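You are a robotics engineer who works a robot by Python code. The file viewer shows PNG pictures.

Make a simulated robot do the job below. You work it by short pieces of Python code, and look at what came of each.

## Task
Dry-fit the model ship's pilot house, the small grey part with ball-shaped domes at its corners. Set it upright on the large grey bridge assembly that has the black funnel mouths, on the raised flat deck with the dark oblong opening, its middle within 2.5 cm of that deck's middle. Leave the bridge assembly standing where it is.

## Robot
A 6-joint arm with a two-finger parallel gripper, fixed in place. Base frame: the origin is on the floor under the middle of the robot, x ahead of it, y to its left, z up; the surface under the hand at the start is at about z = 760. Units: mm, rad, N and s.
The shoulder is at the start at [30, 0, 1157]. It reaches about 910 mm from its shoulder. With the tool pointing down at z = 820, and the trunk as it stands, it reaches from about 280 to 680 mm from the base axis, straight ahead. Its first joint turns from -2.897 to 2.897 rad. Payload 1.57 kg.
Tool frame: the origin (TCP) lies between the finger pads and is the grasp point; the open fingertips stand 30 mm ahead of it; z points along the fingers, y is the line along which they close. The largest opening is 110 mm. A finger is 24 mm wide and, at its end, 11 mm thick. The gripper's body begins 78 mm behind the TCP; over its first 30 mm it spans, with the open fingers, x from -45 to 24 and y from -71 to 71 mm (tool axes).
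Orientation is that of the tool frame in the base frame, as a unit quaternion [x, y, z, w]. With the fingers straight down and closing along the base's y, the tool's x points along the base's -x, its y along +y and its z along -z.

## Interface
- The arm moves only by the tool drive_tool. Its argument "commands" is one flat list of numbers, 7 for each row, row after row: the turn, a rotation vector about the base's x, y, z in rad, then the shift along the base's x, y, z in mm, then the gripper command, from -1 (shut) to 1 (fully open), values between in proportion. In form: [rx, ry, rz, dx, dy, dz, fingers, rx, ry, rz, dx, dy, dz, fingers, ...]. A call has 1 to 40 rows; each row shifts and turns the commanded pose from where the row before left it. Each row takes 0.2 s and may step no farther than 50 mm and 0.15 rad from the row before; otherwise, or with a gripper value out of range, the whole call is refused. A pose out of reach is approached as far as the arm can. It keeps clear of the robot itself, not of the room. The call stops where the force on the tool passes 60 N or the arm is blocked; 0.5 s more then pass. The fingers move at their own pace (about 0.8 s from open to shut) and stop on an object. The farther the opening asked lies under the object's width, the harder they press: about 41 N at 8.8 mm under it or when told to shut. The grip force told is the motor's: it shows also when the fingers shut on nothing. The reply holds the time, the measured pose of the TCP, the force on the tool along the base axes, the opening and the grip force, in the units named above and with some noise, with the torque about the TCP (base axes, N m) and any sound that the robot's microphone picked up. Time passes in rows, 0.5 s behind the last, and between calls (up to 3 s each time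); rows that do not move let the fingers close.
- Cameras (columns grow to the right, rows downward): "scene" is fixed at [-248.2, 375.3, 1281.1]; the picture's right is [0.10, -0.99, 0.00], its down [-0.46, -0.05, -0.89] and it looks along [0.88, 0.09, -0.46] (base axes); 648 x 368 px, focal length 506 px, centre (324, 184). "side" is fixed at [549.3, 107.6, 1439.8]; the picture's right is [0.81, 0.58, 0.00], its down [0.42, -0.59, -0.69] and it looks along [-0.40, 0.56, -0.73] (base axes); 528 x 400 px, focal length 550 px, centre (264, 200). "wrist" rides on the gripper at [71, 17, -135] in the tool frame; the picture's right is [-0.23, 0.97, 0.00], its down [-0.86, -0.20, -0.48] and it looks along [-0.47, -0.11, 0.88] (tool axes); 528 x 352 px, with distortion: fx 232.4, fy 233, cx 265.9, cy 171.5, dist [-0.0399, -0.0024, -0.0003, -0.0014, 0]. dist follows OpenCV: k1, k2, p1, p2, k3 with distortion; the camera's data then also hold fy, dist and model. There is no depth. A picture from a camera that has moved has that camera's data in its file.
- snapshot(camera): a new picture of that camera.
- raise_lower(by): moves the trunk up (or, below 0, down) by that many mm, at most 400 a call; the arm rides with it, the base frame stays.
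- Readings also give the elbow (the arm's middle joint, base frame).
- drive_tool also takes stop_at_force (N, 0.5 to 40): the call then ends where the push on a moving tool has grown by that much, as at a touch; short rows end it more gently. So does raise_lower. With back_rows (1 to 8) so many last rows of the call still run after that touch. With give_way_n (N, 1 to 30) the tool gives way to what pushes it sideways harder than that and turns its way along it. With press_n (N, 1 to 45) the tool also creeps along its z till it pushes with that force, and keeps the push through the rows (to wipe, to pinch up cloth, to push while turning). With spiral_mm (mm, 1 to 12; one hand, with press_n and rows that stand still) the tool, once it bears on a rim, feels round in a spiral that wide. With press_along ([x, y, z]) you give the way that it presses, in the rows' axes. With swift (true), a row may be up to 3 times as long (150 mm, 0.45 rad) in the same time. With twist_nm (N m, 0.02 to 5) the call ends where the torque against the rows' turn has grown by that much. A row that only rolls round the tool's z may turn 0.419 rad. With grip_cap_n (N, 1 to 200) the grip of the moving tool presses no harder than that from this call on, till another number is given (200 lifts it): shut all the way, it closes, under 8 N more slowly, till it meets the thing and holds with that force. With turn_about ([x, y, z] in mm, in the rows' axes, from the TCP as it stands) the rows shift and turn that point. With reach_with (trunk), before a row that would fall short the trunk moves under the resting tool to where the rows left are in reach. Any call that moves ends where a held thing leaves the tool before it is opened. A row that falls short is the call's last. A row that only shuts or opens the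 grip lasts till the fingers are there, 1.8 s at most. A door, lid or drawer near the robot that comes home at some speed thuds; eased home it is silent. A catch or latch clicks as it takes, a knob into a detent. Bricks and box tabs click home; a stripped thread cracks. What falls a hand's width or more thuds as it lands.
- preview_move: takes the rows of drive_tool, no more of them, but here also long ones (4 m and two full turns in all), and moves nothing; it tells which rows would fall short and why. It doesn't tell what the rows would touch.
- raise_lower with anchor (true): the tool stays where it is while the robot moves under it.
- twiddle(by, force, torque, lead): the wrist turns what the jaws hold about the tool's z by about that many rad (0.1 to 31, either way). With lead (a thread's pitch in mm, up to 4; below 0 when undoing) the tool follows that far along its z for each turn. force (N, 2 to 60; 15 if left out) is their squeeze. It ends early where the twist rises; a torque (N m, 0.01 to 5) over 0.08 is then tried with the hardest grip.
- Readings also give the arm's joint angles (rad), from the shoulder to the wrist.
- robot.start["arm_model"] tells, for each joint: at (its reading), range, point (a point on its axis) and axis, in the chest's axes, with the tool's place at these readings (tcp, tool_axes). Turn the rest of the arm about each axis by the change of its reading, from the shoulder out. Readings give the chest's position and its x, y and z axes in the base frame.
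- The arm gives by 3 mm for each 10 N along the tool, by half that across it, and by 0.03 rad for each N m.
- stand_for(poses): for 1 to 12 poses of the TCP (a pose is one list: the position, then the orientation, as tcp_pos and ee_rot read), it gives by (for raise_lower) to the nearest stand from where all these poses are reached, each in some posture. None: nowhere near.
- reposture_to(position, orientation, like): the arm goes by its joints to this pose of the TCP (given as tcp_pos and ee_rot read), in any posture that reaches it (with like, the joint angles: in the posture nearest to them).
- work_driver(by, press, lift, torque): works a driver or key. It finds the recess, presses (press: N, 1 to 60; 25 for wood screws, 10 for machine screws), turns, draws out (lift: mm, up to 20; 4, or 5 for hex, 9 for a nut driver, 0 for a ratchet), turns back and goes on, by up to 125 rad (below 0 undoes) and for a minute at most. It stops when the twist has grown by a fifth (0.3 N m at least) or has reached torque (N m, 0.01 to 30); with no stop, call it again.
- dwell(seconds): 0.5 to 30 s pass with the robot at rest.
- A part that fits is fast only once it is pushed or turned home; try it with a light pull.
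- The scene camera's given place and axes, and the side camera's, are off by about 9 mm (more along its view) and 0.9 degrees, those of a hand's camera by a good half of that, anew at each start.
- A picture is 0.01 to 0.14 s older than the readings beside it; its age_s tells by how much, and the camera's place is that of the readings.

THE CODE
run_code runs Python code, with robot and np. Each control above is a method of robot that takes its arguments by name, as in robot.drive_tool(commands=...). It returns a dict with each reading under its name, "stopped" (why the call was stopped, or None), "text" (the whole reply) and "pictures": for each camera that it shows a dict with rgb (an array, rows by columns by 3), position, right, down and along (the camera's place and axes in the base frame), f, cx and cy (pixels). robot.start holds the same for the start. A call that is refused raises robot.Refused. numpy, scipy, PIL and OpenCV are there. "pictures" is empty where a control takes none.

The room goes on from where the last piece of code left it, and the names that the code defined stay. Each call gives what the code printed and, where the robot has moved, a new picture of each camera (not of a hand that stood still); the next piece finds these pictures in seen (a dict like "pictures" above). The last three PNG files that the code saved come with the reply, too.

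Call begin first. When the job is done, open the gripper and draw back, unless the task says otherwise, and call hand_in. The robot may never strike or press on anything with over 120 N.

Request:
begin()

```text
The code runs in /workdir/runs/start0.
time: 0.0
tcp_pos: [239.7, 300.8, 982.7]
ee_rot: [-0.001, 1.0, -0.001, 0.0]
wrist_force: [0.9, -0.8, 0.7]
ft_torque: [0.01, 0.02, 0.02]
width: 110.2
finger_force: 0.1
joint angles: [-0.963, 0.358, 0.0, 2.176, -0.183, 0.707, 0.78]
elbow: [116.5, 125.6, 1464.7]
trunk travel left (down, up): [-150.0, 440.0]
chest position: [0.2, 0.8, 1156.7]
chest axes: [[1.0, 0.0, 0.0], [0.0, 1.0, 0.0], [0.0, 0.0, 1.0]]
at 0 s; pictures: scene, wrist, side
```

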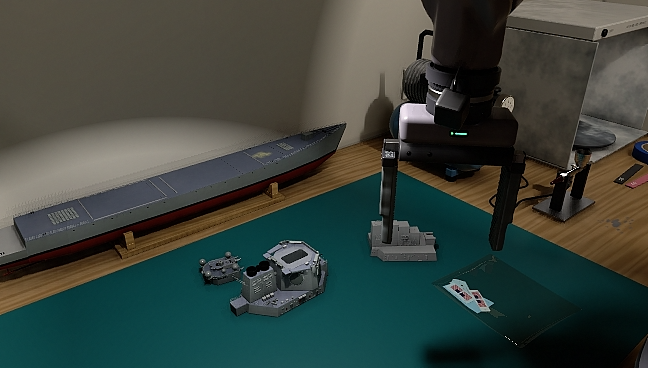

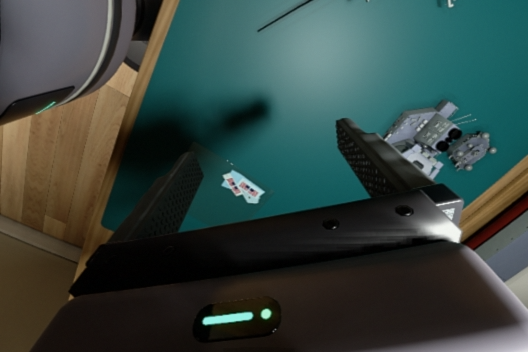

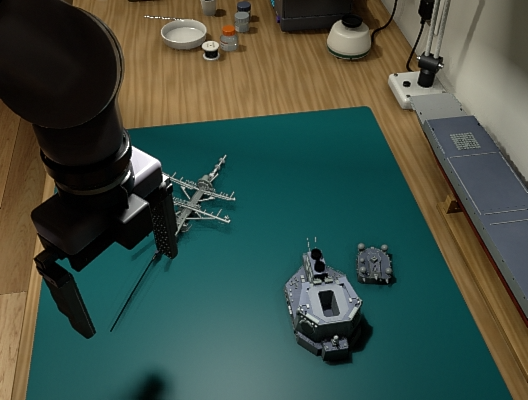

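```python
from PIL import Image
import cv2
print(robot.start.keys())
P=robot.start['pictures']
for k,v in P.items():
    print(k,{a:b for a,b in v.items() if a!='rgb'})
print(robot.start['arm_model'])
def crop(pic,box,s,name):
    im=Image.fromarray(np.asarray(pic['rgb']).astype(np.uint8)).crop(box)
    im=im.resize((im.width*s,im.height*s),Image.BICUBIC); im.save(name)
crop(P['scene'],(185,225,345,330),6,'a.png')
crop(P['side'],(270,225,410,375),6,'b.png')
crop(P['wrist'],(370,85,510,195),6,'c.png')
```

```text
dict_keys(['stopped', 'text', 'time', 'tcp_pos', 'ee_rot', 'wrist_force', 'ft_torque', 'width', 'finger_force', 'joint angles', 'elbow', 'trunk travel left (down, up)', 'chest position', 'chest axes', 'pictures', 'arm_model'])
scene {'position': array([-248.2,  375.3, 1281.1]), 'right': array([ 0.104 , -0.9946,  0.    ]), 'down': array([-0.4592, -0.048 , -0.887 ]), 'along': array([ 0.8822,  0.0923, -0.4617]), 'f': 505.5, 'cx': 324.0, 'cy': 184.0, 'age_s': 0.087}
wrist {'position': array([ 167.6,  316.2, 1118.5]), 'right': array([2.275e-01, 9.737e-01, 3.000e-04]), 'down': array([ 0.8548, -0.1998,  0.4791]), 'along': array([ 0.4665, -0.1086, -0.8778]), 'f': 232.4, 'cx': 265.9, 'cy': 171.5, 'fy': 233.0, 'dist': array([-0.0399, -0.0024, -0.0003, -0.0014,  0.    ]), 'model': 'radial', 'age_s': 0.025}
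side {'position': array([ 549.3,  107.6, 1439.8]), 'right': array([0.8135, 0.5816, 0.    ]), 'down': array([ 0.4231, -0.5917, -0.6862]), 'along': array([-0.3991,  0.5582, -0.7274]), 'f': 549.5, 'cx': 264.0, 'cy': 200.0, 'age_s': 0.122}
{'at': [-0.9629, 0.35744, 0.0, 2.1759, -0.18239, 0.70633, 0.78069], 'range': [[-2.86234, 2.86234], [-1.46608, 2.05949], [0.0, 0.0], [0.03491, 2.56563], [-2.86234, 2.86234], [-2.86234, 2.86234], [-3.00197, 3.00197]], 'point': [[30.0, 0.0, -161.9], [30.0, 0.0, 0.0], [50.6, 29.6, 96.5], [118.1, 126.6, 308.7], [168.3, 198.8, 246.4], [238.6, 299.8, 69.6], [238.6, 299.8, -0.4]], 'axis': [[0.0, 0.0, -1.0], [-0.8208, 0.5712, 0.0], [0.0, 0.0, 0.0], [-0.8208, 0.5712, 0.0], [0.3264, 0.4691, -0.8206], [-0.6093, 0.6152, -0.5002], [0.0001, 0.0, -1.0]], 'slides': [False, False, False, False, False, False, False], 'tcp': [238.7, 299.8, -173.4], 'tool_axes': [[-1.0, 0.0, -0.0001], [0.0, 1.0, 0.0], [0.0001, 0.0, -1.0]]}
at 0 s; pictures: a.png, b.png, c.png
```

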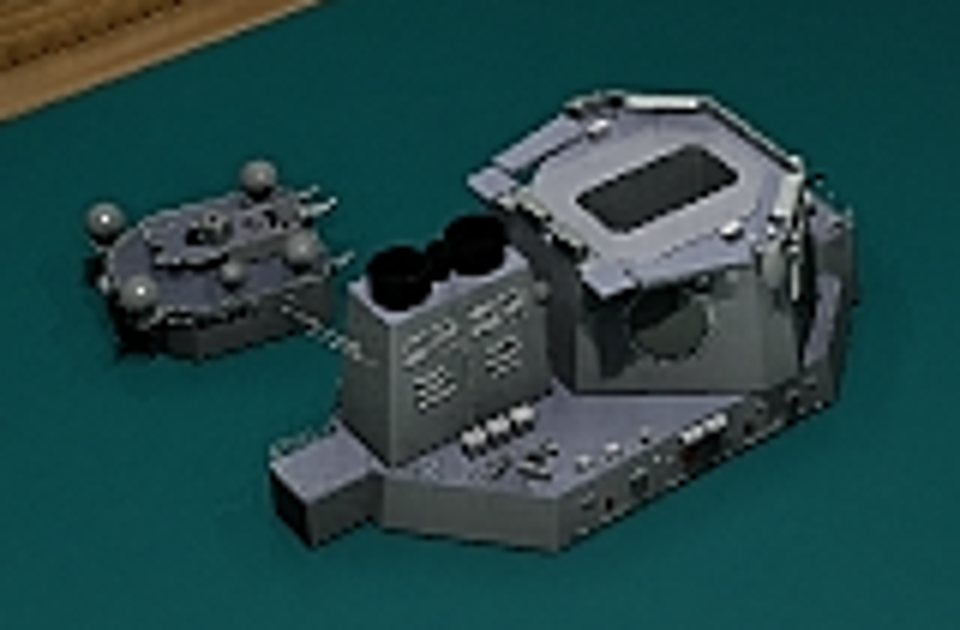

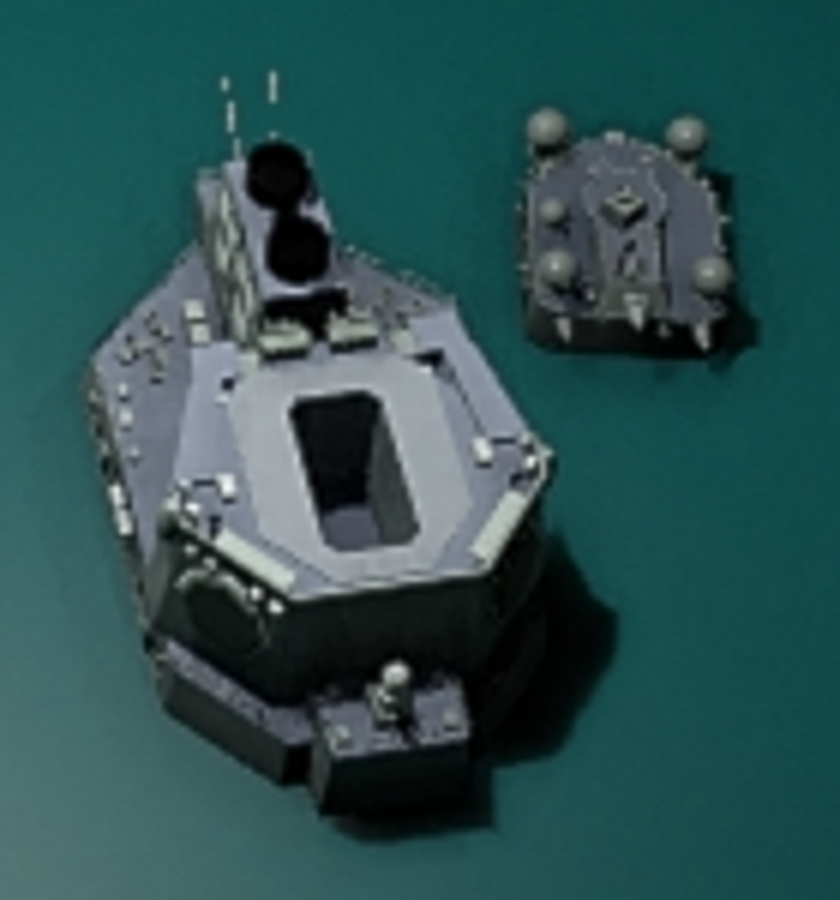

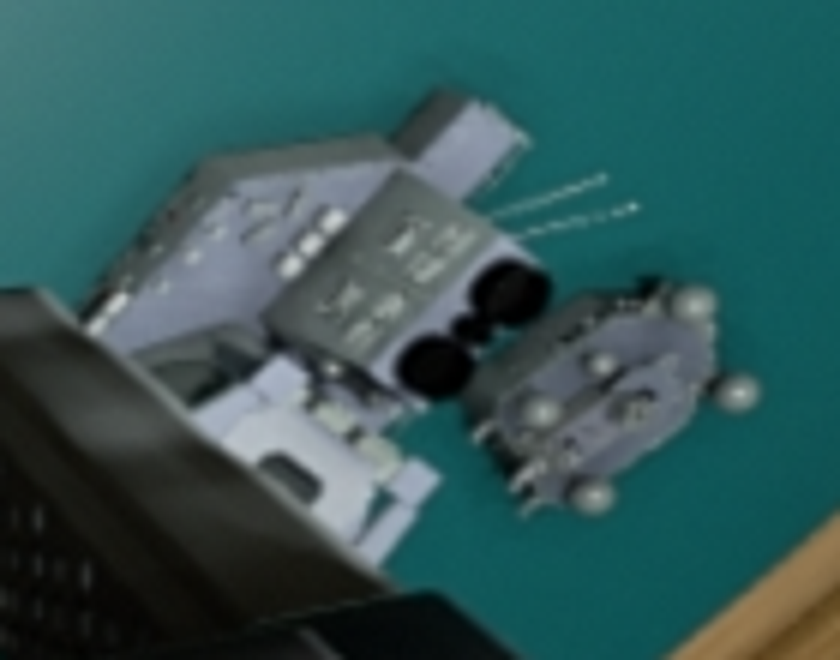

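```python
from scipy.spatial.transform import Rotation as Rot
def ray(pic,u,v):
    if 'dist' in pic:
        K=np.array([[pic['f'],0,pic['cx']],[0,pic['fy'],pic['cy']],[0,0,1.]])
        x,y=cv2.undistortPoints(np.array([[[u,v]]],float),K,np.array(pic['dist'],float))[0,0]
    else:
        x=(u-pic['cx'])/pic['f']; y=(v-pic['cy'])/pic['f']
    d=x*np.array(pic['right'])+y*np.array(pic['down'])+np.array(pic['along'])
    return np.array(pic['position'],float),d/np.linalg.norm(d)
def proj(pic,p):
    q=np.array(p,float)-pic['position']
    c=np.array([q@pic['right'],q@pic['down'],q@pic['along']])
    x,y=c[0]/c[2],c[1]/c[2]
    if 'dist' in pic:
        k1,k2,p1,p2,k3=pic['dist']; r2=x*x+y*y; g=1+k1*r2+k2*r2*r2+k3*r2**3
        xd=x*g+2*p1*x*y+p2*(r2+2*x*x); yd=y*g+p1*(r2+2*y*y)+2*p2*x*y
        return np.array([pic['f']*xd+pic['cx'],pic['fy']*yd+pic['cy']])
    return np.array([pic['f']*x+pic['cx'],pic['f']*y+pic['cy']])
def tri(rs):
    A=np.zeros((3,3));b=np.zeros(3)
    for o,d in rs:
        M=np.eye(3)-np.outer(d,d);A+=M;b+=M@o
    p=np.linalg.solve(A,b)
    return p,[round(float(np.linalg.norm(np.cross(p-o,d))),1) for o,d in rs]
def onz(pic,u,v,z):
    o,d=ray(pic,u,v); return o+d*(z-o[2])/d[2]
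np.set_printoptions(precision=1,suppress=True)
def sc(u,v): return ray(P['scene'],185+u/6-.5,225+v/6-.5)
def si(u,v): return ray(P['side'],270+u/6-.5,225+v/6-.5)
def wr(u,v): return ray(P['wrist'],370+u/6-.5,85+v/6-.5)
for n,a,b,c in [('d1',(140,292),(548,130),(693,302)),('d2',(302,248),(555,270),(540,410)),('d3',(103,220),(686,135),(738,393)),('d4',(258,177),(712,275),(592,496)),('fun1',(400,268),(277,173),(512,292)),('fun2',(476,236),(298,247),(436,367))]:
    print(n,tri([sc(*a),si(*b),wr(*c)]),tri([sc(*a),si(*b)]))
print('hole',tri([sc(657,188),si(355,472)]))
print('hole ends',tri([sc(595,215),si(336,394)]),tri([sc(718,160),si(373,549)]))
print('corner',tri([sc(312,547),si(197,215)]))
```

```text
d1 (array([363.3, 620.9, 788.3]), [5.2, 5.5, 5.6]) (array([366.7, 619.3, 789.1]), [4.2, 4.2])
d2 (array([386.1, 583.7, 788.3]), [5.3, 5.5, 5.5]) (array([389.2, 581.8, 789.5]), [4.4, 4.4])
d3 (array([393. , 640. , 788.3]), [5.3, 5.4, 4.8]) (array([395.7, 638.4, 789.3]), [4.6, 4.6])
d4 (array([418. , 604.8, 787.3]), [5.2, 5.0, 5.2]) (array([420.8, 602.9, 788.8]), [4.1, 4.1])
fun1 (array([329. , 541.1, 827.8]), [5.5, 5.0, 5.7]) (array([332.7, 539.5, 829.1]), [3.9, 3.9])
fun2 (array([344.3, 525.9, 827.3]), [5.4, 4.8, 5.7]) (array([347.9, 524.1, 828.8]), [3.8, 3.8])
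hole (array([387. , 485.7, 818.5]), [3.5, 3.5])
hole ends (array([373.1, 499.8, 819.2]), [3.0, 3.0]) (array([400.4, 471.3, 818.8]), [3.8, 3.8])
corner (array([301.5, 558.6, 767.5]), [3.4, 3.4])
at 0 s; pictures: none, as the robot has not moved
```

```python
s=onz(P['scene'],425,352,760); print('shadow',s, onz(P['wrist'],268,106,760), onz(P['side'],160,374,760))
tip=np.array([240,362,953.])
for t in (1,2,3): print(tip+(tip-s)*t*0.5)
print('lampbase',onz(P['side'],412,92,770))
for uv in [(125,258),(272,197)]: print('stand',onz(P['scene'],*uv,760))
print('mast',onz(P['side'],112,330,762),onz(P['side'],225,157,765))
print('other part',onz(P['scene'],405,250,765))
def cur():
    return robot.dwell(seconds=0.5)
Rd=Rot.from_quat([0,1,0,0])
def Rz(deg): return Rot.from_rotvec([0,0,np.radians(deg)])*Rd
cmd={'p':np.array(robot.start['tcp_pos'],float),'R':Rot.from_quat(robot.start['ee_rot']),'g':1.0}
def rows(p,R,g=None,step=30,rs=0.1,frm=None):
    f=frm or cmd
    g=f['g'] if g is None else g
    dp=np.array(p,float)-f['p']; dr=(R*f['R'].inv()).as_rotvec()
    n=int(max(1,np.ceil(np.linalg.norm(dp)/step),np.ceil(np.linalg.norm(dr)/rs)))
    return [float(x) for _ in range(n) for x in (*(dr/n),*(dp/n),g)]
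r=robot.preview_move(commands=rows([385,560,983],Rz(-56)))
print(r['text'])
print(robot.stand_for(poses=[[390,612,790,*Rz(-56).as_quat()],[387,486,850,*Rz(-44).as_quat()],[390,612,900,*Rz(-56).as_quat()]])['text'])
```

```text
shadow [268.7 291.  760. ] [248.1 300.9 760. ] [247.7 295.2 760. ]
[ 225.7  397.5 1049.5]
[ 211.3  433.  1146. ]
[ 197.   468.5 1242.5]
lampbase [ 251.8 1047.1  770. ]
stand [433.7 795.3 760. ]
stand [676.4 583.3 760. ]
mast [150.1 303.6 762. ] [ 58.6 671.7 765. ]
other part [501.5 309.8 765. ]
every row is in reach
by: None
at 0 s; pictures: scene, wrist, side
```

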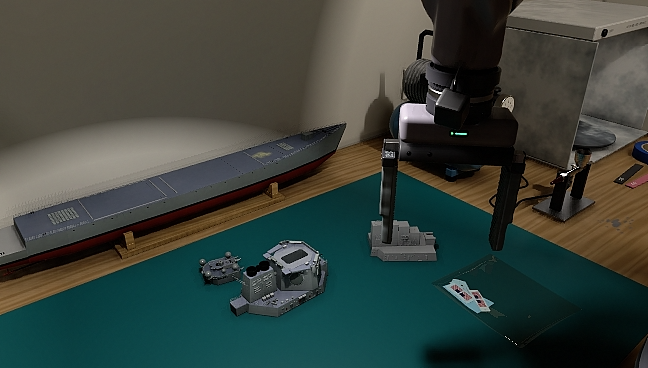

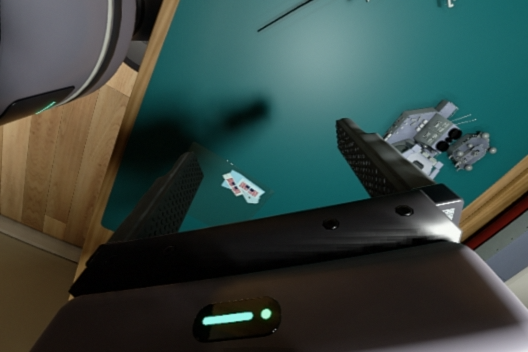

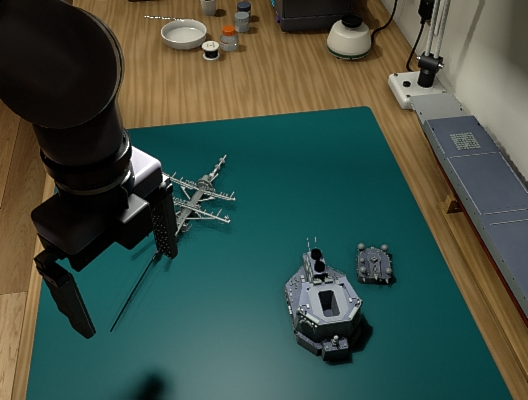

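```python
def onz_r(r,z): o,d=r; return o+d*(z-o[2])/d[2]
c=onz_r(si(550,460),816); sh=onz_r(si(617,620),760); print(c,sh)
d1=(c-sh)/np.linalg.norm(c-sh)
for tip in ([240,362,953.],[240,240,953.]):
    s=np.array([250,297,760.]); d2=(np.array(tip)-s); d2/=np.linalg.norm(d2)
    print(tri([(sh,d1),(s,d2)]))
def Rlean(yaw,az,tilt):
    # yaw: turn about z from the start; the fingers lean toward azimuth az by tilt
    a=np.radians(az); ax=np.array([np.sin(a),-np.cos(a),0])
    return Rot.from_rotvec(ax*np.radians(tilt))*Rz(yaw)
print(Rlean(0,0,20).apply([0,0,1]))
for name,yaw,az in [('across,lean long',-56.4,123.6),('across,lean radial',-56.4,59.5),('along,lean side',33.6,33.6)]:
    for t in (10,15,20,25,30,35,40,45,50):
        print(name,t,robot.stand_for(poses=[[390,612,785,*Rlean(yaw,az,t).as_quat()]])['text'])
```

```text
[419.7 511.  816. ] [441.8 517.8 760. ]
(array([ 231.8,  461.9, 1270. ]), [10.3, 10.3])
(array([303.1, 376.7, 923.2]), [136.4, 136.4])
[ 0.3  0.  -0.9]
across,lean long 10 by: None
across,lean long 15 by: None
across,lean long 20 by: None
across,lean long 25 by: None
across,lean long 30 by: None
across,lean long 35 by: None
across,lean long 40 by: None
across,lean long 45 by: None
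across,lean long 50 by: None
across,lean radial 10 by: None
across,lean radial 15 by: None
across,lean radial 20 by: -100.0
across,lean radial 25 by: -100.0
across,lean radial 30 by: -100.0
across,lean radial 35 by: -100.0
across,lean radial 40 by: -100.0
across,lean radial 45 by: -100.0
across,lean radial 50 by: -100.0
along,lean side 10 by: None
along,lean side 15 by: None
along,lean side 20 by: None
along,lean side 25 by: -100.0
along,lean side 30 by: -100.0
along,lean side 35 by: -100.0
along,lean side 40 by: -100.0
along,lean side 45 by: -100.0
along,lean side 50 by: -100.0
at 0 s; pictures: scene, wrist, side
```

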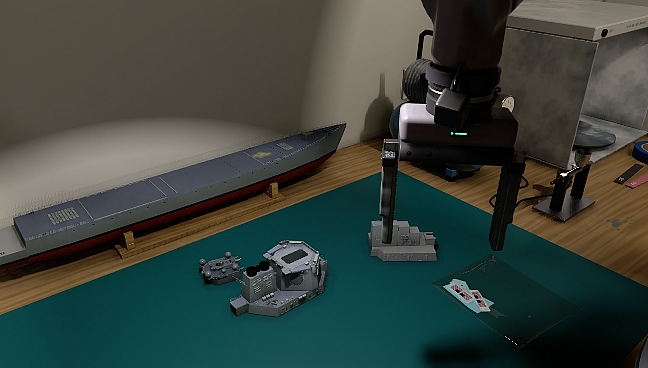

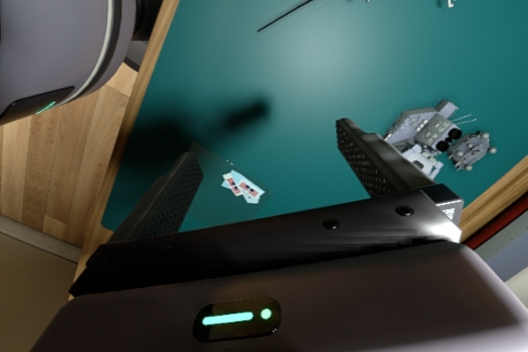

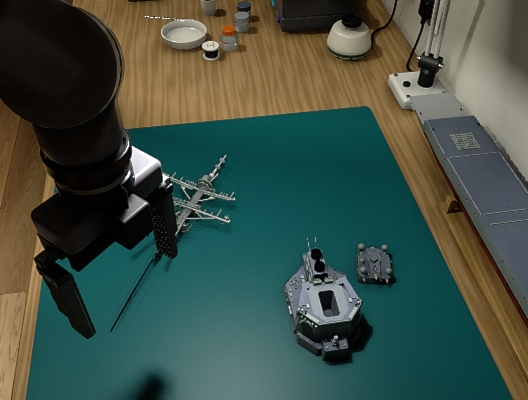

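```python
def go(p,R,g=None,step=30,rs=0.1,show=True,**kw):
    c=rows(p,R,g,step,rs)
    r=robot.drive_tool(commands=c,**kw)
    if g is not None: cmd['g']=g
    if r['stopped'] is None:
        cmd['p']=np.array(p,float); cmd['R']=R
    else:
        cmd['p']=np.array(r['tcp_pos'],float); cmd['R']=Rot.from_quat(r['ee_rot'])
    if show: print(r['text'])
    return r
R1=Rlean(0,80,80)
print(robot.preview_move(commands=rows([290,420,990],R1))['text'])
```

```text
every row is in reach
at 0 s; pictures: scene, wrist, side
```

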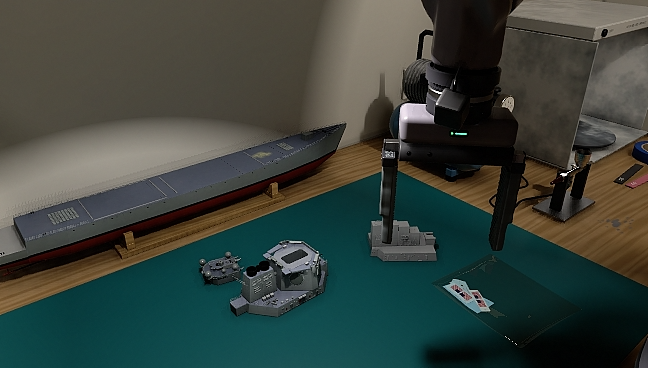

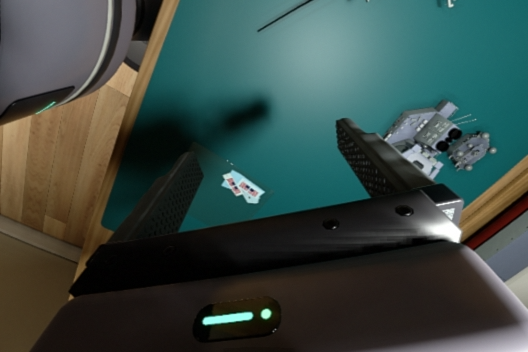

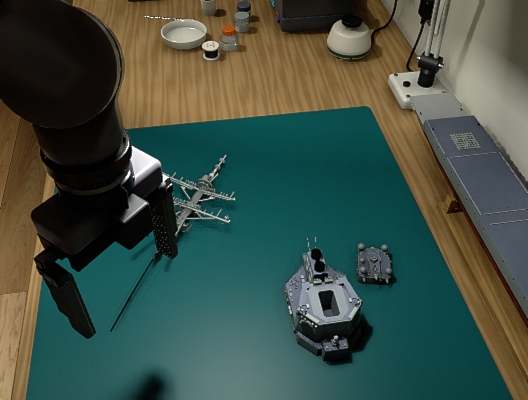

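```python
r=go([290,420,990],R1,rs=0.07)
```

```text
time: 4.5
tcp_pos: [287.8, 419.3, 990.9]
ee_rot: [-0.002, 0.765, 0.634, 0.111]
wrist_force: [-0.8, -0.2, 0.0]
ft_torque: [-0.03, -0.01, -0.01]
width: 110.2
finger_force: 0.2
joint angles: [-0.705, 0.862, 0.0, 2.393, 1.897, 1.794, -2.381]
elbow: [243.8, 184.9, 1353.0]
joints allow a turn about the tool's z of: [5.236, -0.524]
trunk travel left (down, up): [-150.0, 440.0]
chest position: [-0.0, 0.7, 1156.7]
chest axes: [[1.0, 0.0, 0.0001], [0.0, 1.0, 0.0001], [-0.0001, -0.0001, 1.0]]
at 4 s; pictures: scene, wrist, side
```

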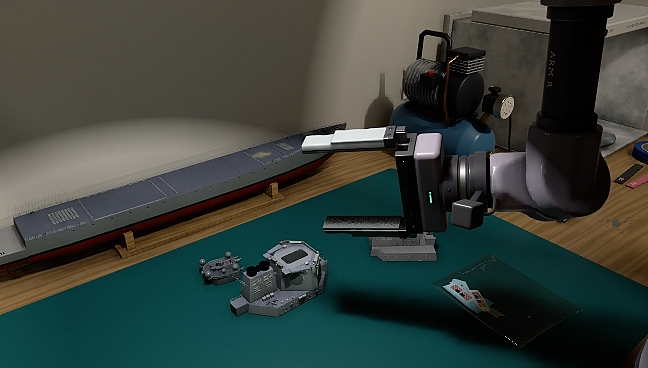

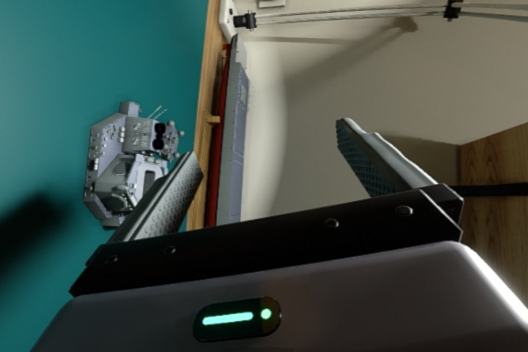

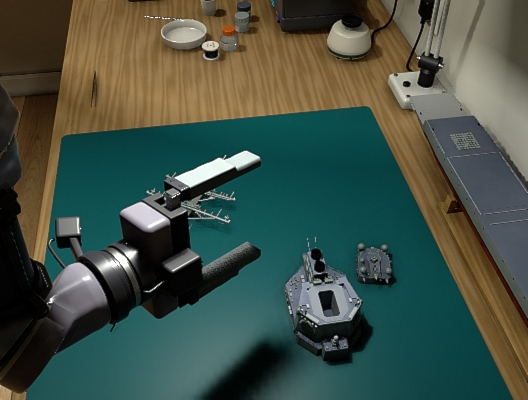

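```python
W1=dict(seen)
R2=Rlean(0,80,112)
pv=robot.preview_move(commands=rows([290,410,1070],R2)); print(pv['text'])
if 'every row' in pv['text']: r=go([290,410,1070],R2,rs=0.07)
```

```text
would fall short: row 6 (row 6: joint 6 at its end (1 is at the shoulder); short by 13.0 mm and 0.105 rad; the last pose is in reach with the trunk moved by -50.0 mm; with reach_with the robot looks for a place from which the rows are in reach)
at 4 s; pictures: scene, wrist, side
```

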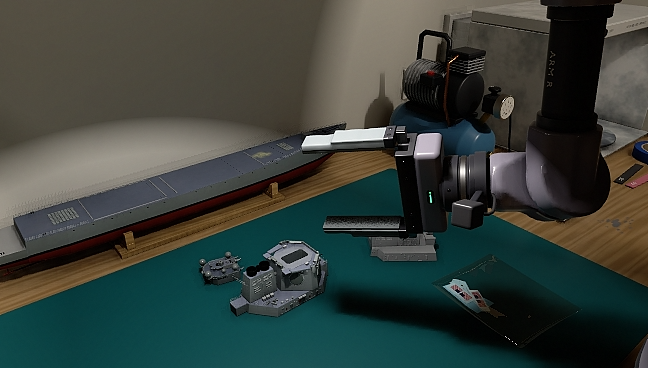

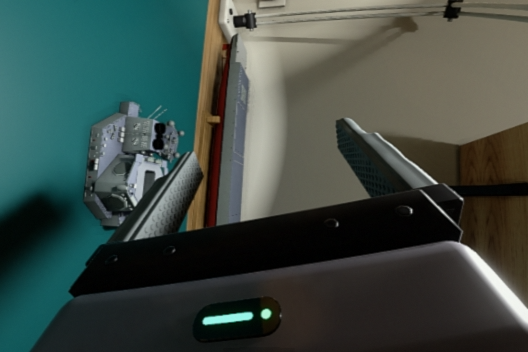

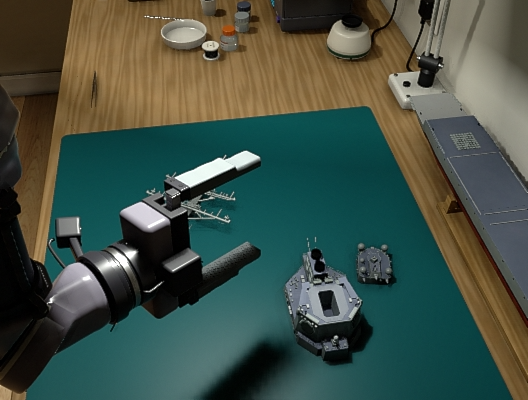

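```python
r=robot.raise_lower(by=-120,anchor=True); print(r['text'])
pv=robot.preview_move(commands=rows([290,410,1070],R2)); print(pv['text'])
if 'every row' in pv['text']: r=go([290,410,1070],R2,rs=0.07)
```

```text
time: 6.9
tcp_pos: [287.9, 419.2, 991.1]
ee_rot: [-0.002, 0.765, 0.634, 0.111]
wrist_force: [0.2, 0.3, 1.2]
ft_torque: [-0.03, 0.02, 0.05]
width: 110.2
finger_force: 0.0
joint angles: [-0.703, 0.431, 0.0, 2.478, 1.988, 1.452, -2.009]
elbow: [163.5, 112.0, 1333.2]
trunk travel left (down, up): [-30.0, 560.0]
chest position: [1.4, 1.5, 1037.9]
chest axes: [[1.0, 0.0, 0.0], [0.0, 1.0, 0.0], [0.0, 0.0, 1.0]]
every row is in reach
time: 9.0
tcp_pos: [289.6, 410.2, 1071.0]
ee_rot: [0.0, 0.559, 0.817, 0.142]
wrist_force: [-0.9, -0.3, 0.4]
ft_torque: [-0.03, 0.02, 0.01]
width: 110.2
finger_force: 0.1
joint angles: [-0.709, 0.628, 0.0, 2.445, 1.525, 2.443, -2.639]
elbow: [204.7, 149.6, 1292.9]
joints allow a turn about the tool's z of: [5.585, -0.349]
trunk travel left (down, up): [-30.0, 560.0]
chest position: [1.7, 1.4, 1038.0]
chest axes: [[1.0, 0.0, -0.0003], [0.0, 1.0, 0.0001], [0.0003, -0.0001, 1.0]]
at 9 s; pictures: scene, wrist, side
```

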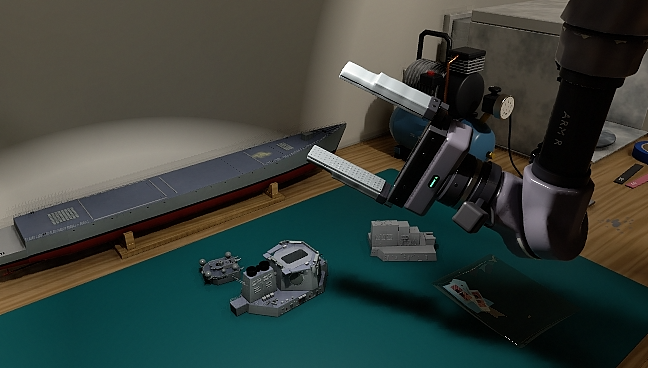

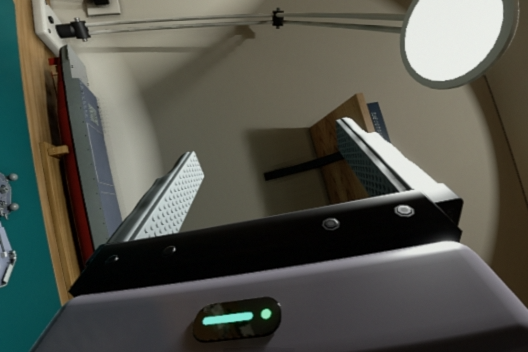

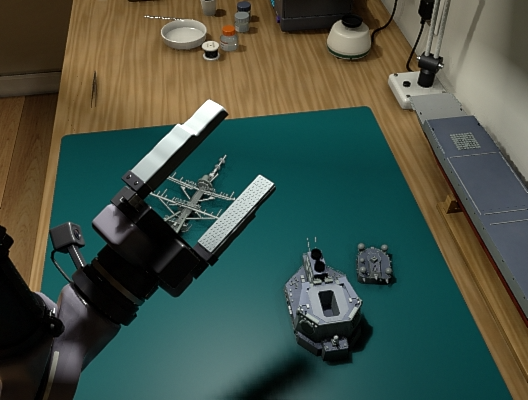

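```python
W2=dict(seen)
rl=ray(seen['wrist'],456,35); print(rl[0],rl[1]*100)
print(tri([rl,(sh,d1)]),tri([rl,(np.array([250,297,760.]),np.array([-10,65,193.])/np.linalg.norm([-10,65,193.]))]))
for uv in [(402,45),(455,90),(518,20)]:
    o,d=ray(seen['wrist'],*uv); print(uv,d*100,o+d*340)
r=go([290,420,990],R1,rs=0.08,show=False)
R3=Rlean(0,60,25)
pv=robot.preview_move(commands=rows([330,480,960],R3)); print(pv['text'])
```

```text
[ 195.2  297.6 1024. ] [ 8.2 51.6 85.2]
(array([ 225.9,  456.5, 1293.5]), [6.2, 6.2]) (array([ 222.8,  490.2, 1338.9]), [3.2, 3.2])
(402, 45) [12.8 63.2 76.5] [ 238.9  512.3 1284. ]
(455, 90) [23.5 45.2 86.1] [ 275.1  451.2 1316.6]
(518, 20) [ 2.4 39.8 91.7] [ 203.2  433.  1335.8]
every row is in reach
at 11 s; pictures: scene, wrist, side
```

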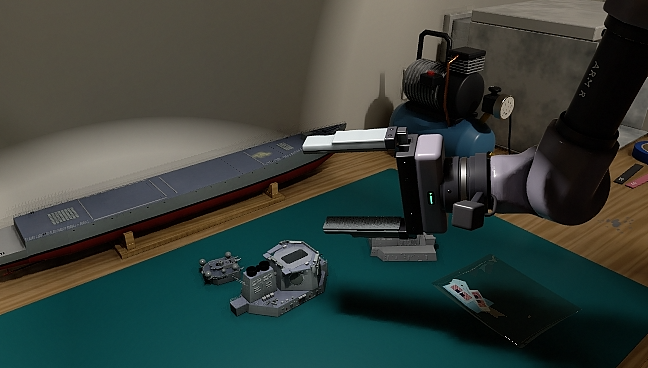

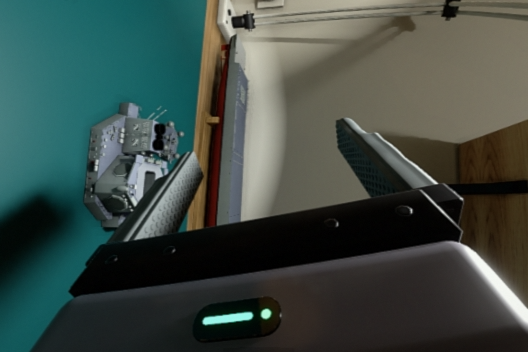

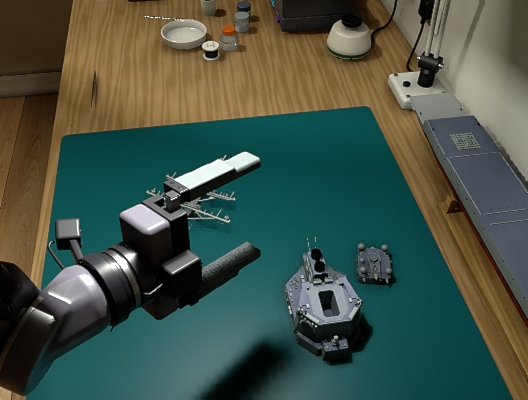

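```python
print(tri([wr(607,178),si(225,80)]),tri([wr(636,207),si(273,73)]))
print(tri([wr(607,178),ray(W1['wrist'],160,106)]),tri([wr(636,207),ray(W1['wrist'],167,110)]))
r=go([330,470,935],R3,rs=0.07)
crop(seen['wrist'],(180,40,420,220),4,'a.png')
```

```text
(array([303.2, 561.9, 820.3]), [3.3, 3.3]) (array([311.6, 570.2, 820.4]), [3.0, 3.0])
(array([297.1, 554. , 834.7]), [0.1, 0.1]) (array([303.1, 556.7, 840.5]), [0.6, 0.6])
time: 14.2
tcp_pos: [328.4, 471.4, 936.3]
ee_rot: [0.001, 0.976, 0.189, 0.108]
wrist_force: [-0.6, 0.1, -0.3]
ft_torque: [-0.02, -0.01, 0.02]
width: 110.2
finger_force: 0.0
joint angles: [-0.993, 0.461, 0.0, 1.796, -0.077, 0.517, 0.82]
elbow: [131.9, 156.7, 1328.5]
joints allow a turn about the tool's z of: [2.094, -3.84]
trunk travel left (down, up): [-30.0, 560.0]
chest position: [1.3, 1.4, 1038.0]
chest axes: [[1.0, 0.0, 0.0001], [0.0, 1.0, 0.0001], [-0.0001, -0.0001, 1.0]]
at 14 s; pictures: scene, wrist, side, a.png
```

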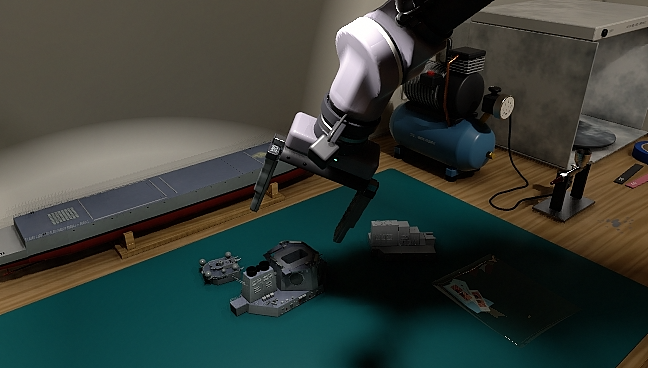

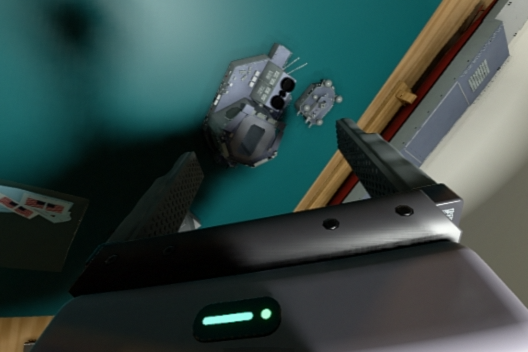

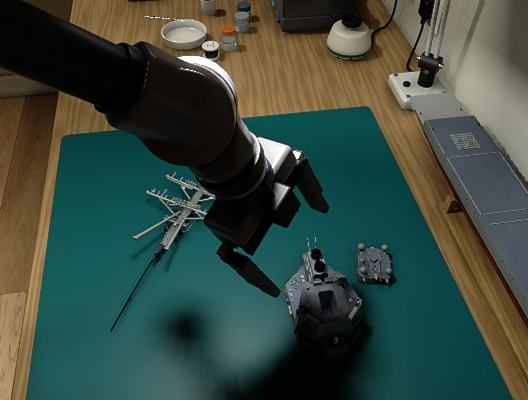

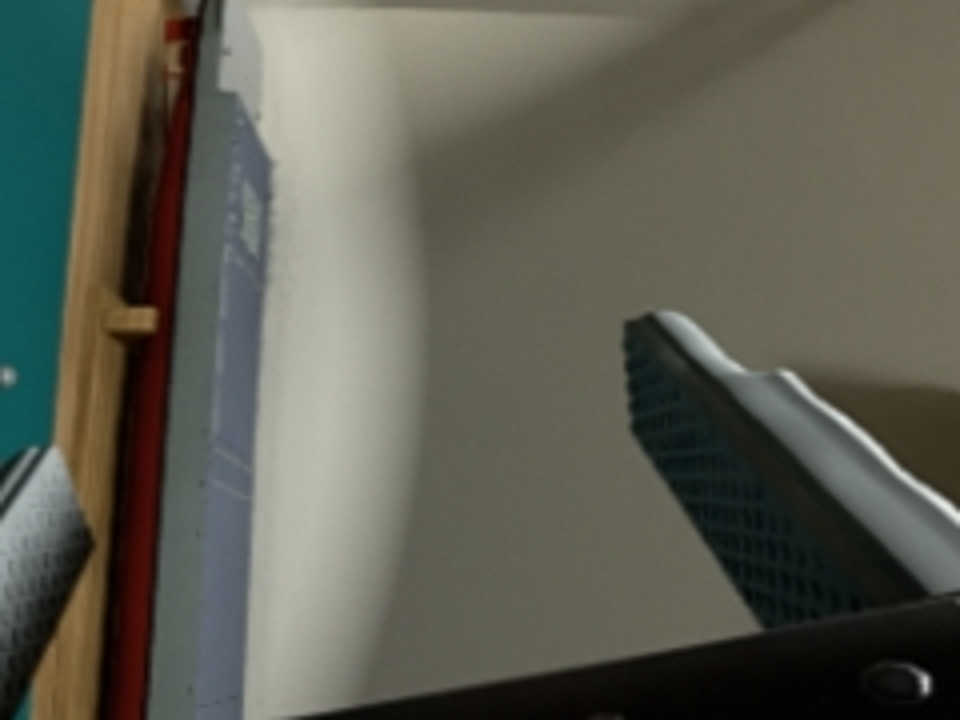

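```python
from scipy.optimize import least_squares
am=robot.start['arm_model']
AX=np.array(am['axis']);PT=np.array(am['point']);AT=np.array(am['at']);RG=np.array(am['range'])
R0=Rot.from_matrix(np.array(am['tool_axes']).T)
def fk(q,cz):
    R=Rot.identity();t=np.zeros(3);pts=[]
    for i in range(7):
        pts.append(R.apply(PT[i])+t+[1,1,cz])
        if i==2: continue
        Ri=Rot.from_rotvec(AX[i]/np.linalg.norm(AX[i])*(q[i]-AT[i]))
        t=t+R.apply(PT[i]-Ri.apply(PT[i]));R=R*Ri
    return R.apply(am['tcp'])+t+[1,1,cz],R*R0,pts
def ik(p,R,q0,cz=1038):
    idx=[0,1,3,4,5,6]
    def f(x):
        q=np.zeros(7);q[idx]=x;a,b,_=fk(q,cz)
        return np.r_[a-p,200*(b*R.inv()).as_rotvec()]
    s=least_squares(f,np.array(q0)[idx]);q=np.zeros(7);q[idx]=s.x
    return q,np.linalg.norm(s.fun)
q=np.array(r['joint angles']);print(fk(q,1038)[0],r['tcp_pos'])
def path(q,wps,cz=1038,n=8):
    p0,Ra,_=fk(q,cz)
    for p,R in wps:
        dr=(R*Ra.inv()).as_rotvec()
        for k in range(1,n+1):
            q,e=ik(p0+(np.array(p)-p0)*k/n,Rot.from_rotvec(dr*k/n)*Ra,q,cz)
        pts=fk(q,cz)[2]
        print(p,np.array2string(q,precision=2),round(e,1),'elbow',pts[3],'wrist',pts[5])
        p0=np.array(p,float);Ra=R
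    return q
for t in (22,25,30):
    print('tilt',t)
    path(q,[([380,595,880],Rlean(33.6,33.6,t)),([390,612,795],Rlean(33.6,33.6,t)),([387,486,860],Rlean(46,46,t))])
print('other side')
path(q,[([340,500,930],Rlean(-70,45,25)),([380,595,880],Rlean(-146.4,33.6,25)),([390,612,795],Rlean(-146.4,33.6,25)),([387,486,860],Rlean(-134,46,25))])
crop(seen['wrist'],(195,35,355,175),6,'a.png')
```

```text
[330.4 470.5 936.7] [328.4, 471.4, 936.3]
tilt 22
[380, 595, 880] [-1.11  0.97  0.    1.02 -0.51  0.97  0.4 ] 0.0 elbow [ 167.6  272.8 1201. ] wrist [ 304.1  544.6 1105.3]
[390, 612, 795] [-1.1   1.18  0.    0.88 -0.5   0.89  0.45] 0.0 elbow [ 180.2  296.3 1136. ] wrist [ 314.1  561.6 1020.3]
[387, 486, 860] [-0.96  0.72  0.    1.59 -0.27  0.52  0.14] 0.0 elbow [ 176.   208.7 1272.4] wrist [ 323.7  420.5 1085.3]
tilt 25
[380, 595, 880] [-1.11  0.94  0.    1.1  -0.55  0.87  0.5 ] 0.0 elbow [ 162.6  269.4 1210.3] wrist [ 294.4  538.1 1100.2]
[390, 612, 795] [-1.11  1.14  0.    0.97 -0.55  0.79  0.55] 0.0 elbow [ 175.9  294.7 1146.9] wrist [ 304.4  555.1 1015.2]
[387, 486, 860] [-0.97  0.7   0.    1.65 -0.3   0.42  0.22] 0.0 elbow [ 172.8  205.7 1276.9] wrist [ 315.6  412.1 1080.2]
tilt 30
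[380, 595, 880] [-1.13  0.9   0.    1.21 -0.65  0.72  0.68] 0.0 elbow [ 155.2  265.  1222.3] wrist [ 278.7  527.7 1090.4]
[390, 612, 795] [-1.13  1.1   0.    1.09 -0.68  0.64  0.77] 0.0 elbow [ 169.3  292.7 1160. ] wrist [ 288.7  544.7 1005.4]
[387, 486, 860] [-0.97  0.68  0.    1.74 -0.45  0.26  0.45] 0.0 elbow [ 168.3  202.  1282.6] wrist [ 302.6  398.6 1070.4]
other side
[340, 500, 930] [-1.06  0.56  0.    1.66 -0.39  0.6   2.31] 0.0 elbow [ 133.7  186.3 1310.4] wrist [ 267.4  427.5 1150.3]
[380, 595, 880] [-1.11  0.94  0.    1.1  -0.55  0.87  3.64] 0.0 elbow [ 162.7  269.5 1210.2] wrist [ 294.5  538.2 1100.3]
[390, 612, 795] [-1.11  1.14  0.    0.97 -0.55  0.79  3.69] 0.0 elbow [ 176.   294.7 1146.7] wrist [ 304.5  555.2 1015.3]
[387, 486, 860] [-0.97  0.7   0.    1.65 -0.3   0.42  3.36] 0.0 elbow [ 172.8  205.8 1276.9] wrist [ 315.7  412.2 1080.3]
at 14 s; pictures: a.png
```

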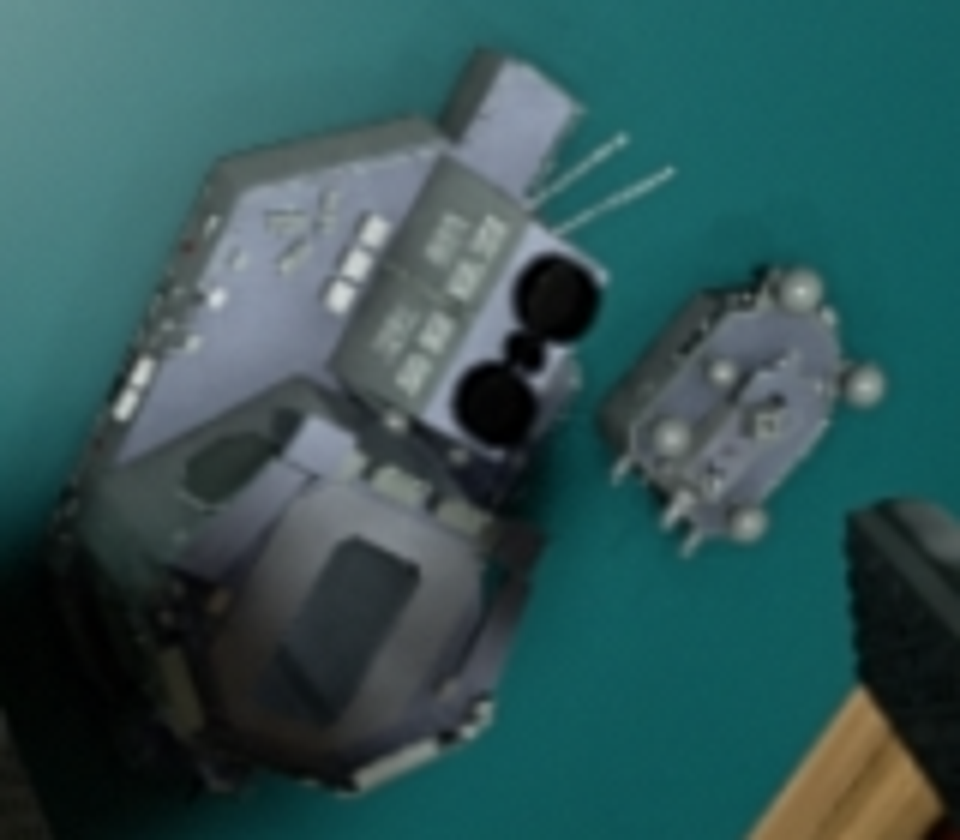

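```python
V={}
def snap(n):
    V[n]=robot.snapshot(camera='wrist')['pictures']['wrist']; return V[n]
def zoom(pic,p,half,s,name,gamma=0.8):
    u,v=proj(pic,p); box=(int(u-half),int(v-half),int(u+half),int(v+half))
    a=(255*(np.asarray(pic['rgb'])/255.)**gamma).astype(np.uint8)
    im=Image.fromarray(a).crop(box); im=im.resize((im.width*s,im.height*s),Image.BICUBIC); im.save(name); print(name,box,s); return box
V['v0']=seen['wrist']
r=go([385,595,890],Rlean(33.6,33.6,25),step=20,rs=0.07,stop_at_force=10)
snap('v1'); zoom(V['v1'],[390,612,780],50,9,'a.png')
```

```text
time: 20.4
tcp_pos: [383.1, 593.9, 889.6]
ee_rot: [-0.279, 0.936, 0.063, 0.205]
wrist_force: [-0.2, -0.2, -0.5]
ft_torque: [0.02, -0.01, -0.03]
width: 110.2
finger_force: 0.2
joint angles: [-1.107, 0.937, 0.0, 1.068, -0.539, 0.906, 0.466]
elbow: [163.6, 266.1, 1211.0]
joints allow a turn about the tool's z of: [2.443, -3.491]
trunk travel left (down, up): [-30.0, 560.0]
chest position: [1.5, 1.5, 1038.0]
chest axes: [[1.0, 0.0, -0.0001], [0.0, 1.0, 0.0], [0.0001, 0.0, 1.0]]
a.png (218, 38, 318, 138) 9
at 20 s; pictures: scene, wrist, side, a.png
```

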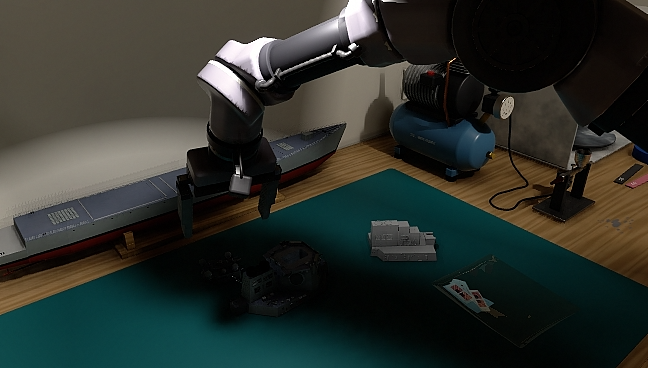

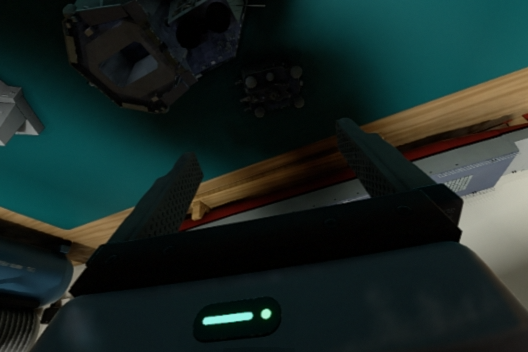

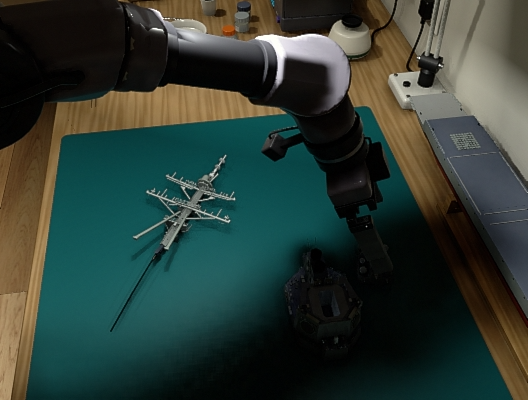

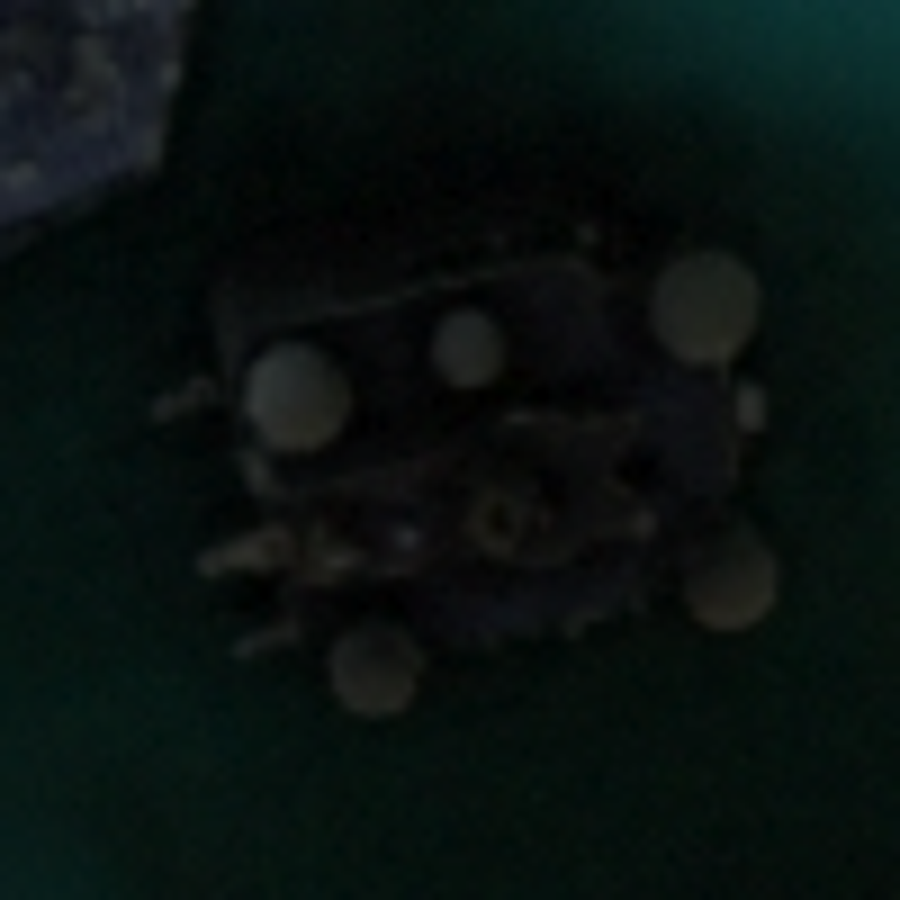

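```python
def snap(n,cam='wrist',k=6):
    ps=[robot.snapshot(camera=cam)['pictures'][cam] for _ in range(k)]
    p=dict(ps[-1]); p['rgb']=np.mean([np.asarray(x['rgb'],float) for x in ps],0)
    for key in ('position','right','down','along'): p[key]=np.mean([x[key] for x in ps],0)
    V[n]=p; return p
def zoom(pic,p,half,s,name,gamma=0.7):
    u,v=proj(pic,p); box=(int(u-half),int(v-half),int(u+half),int(v+half))
    a=np.asarray(pic['rgb'],float)
    sub=a[max(box[1],0):box[3],max(box[0],0):box[2]]
    top=np.percentile(sub,99)
    a=(255*np.clip(a/top,0,1)**gamma).astype(np.uint8)
    im=Image.fromarray(a).crop(box); im=im.resize((im.width*s,im.height*s),Image.BICUBIC); im.save(name); print(name,box,s); pic['box']=box; pic['s']=s
def zr(n,u,v):
    p=V[n]; return ray(p,p['box'][0]+u/p['s']-.5,p['box'][1]+v/p['s']-.5)
snap('v1'); zoom(V['v1'],[390,612,780],45,10,'a.png')
r=go([385,595,900],Rlean(123.6,33.6,25),step=20,rs=0.1,show=False); print(r['tcp_pos'],r['joint angles'],r['stopped'])
snap('v2'); zoom(V['v2'],[390,612,780],45,10,'b.png')
r=go([375,590,880],Rlean(213.6,33.6,25),step=20,rs=0.1)
snap('v3'); zoom(V['v3'],[390,612,780],45,10,'c.png')
```

```text
a.png (223, 43, 313, 133) 10
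[383.4, 595.9, 900.5] [-1.11, 0.929, 0.0, 1.054, -0.546, 0.932, -1.126] None
b.png (256, 77, 346, 167) 10
time: 27.7
tcp_pos: [373.9, 590.3, 880.8]
ee_rot: [0.934, 0.284, 0.209, -0.064]
wrist_force: [-0.6, 1.0, -0.4]
ft_torque: [-0.02, 0.01, -0.02]
width: 110.2
finger_force: 0.0
joint angles: [-1.119, 0.916, 0.0, 1.14, -0.548, 0.845, -2.627]
elbow: [157.2, 263.5, 1215.5]
joints allow a turn about the tool's z of: [5.585, -0.349]
trunk travel left (down, up): [-30.0, 560.0]
chest position: [1.3, 1.4, 1038.0]
chest axes: [[1.0, 0.0, 0.0001], [0.0, 1.0, 0.0001], [-0.0001, -0.0001, 1.0]]
c.png (216, 97, 306, 187) 10
at 28 s; pictures: scene, wrist, side, a.png, b.png, c.png
```

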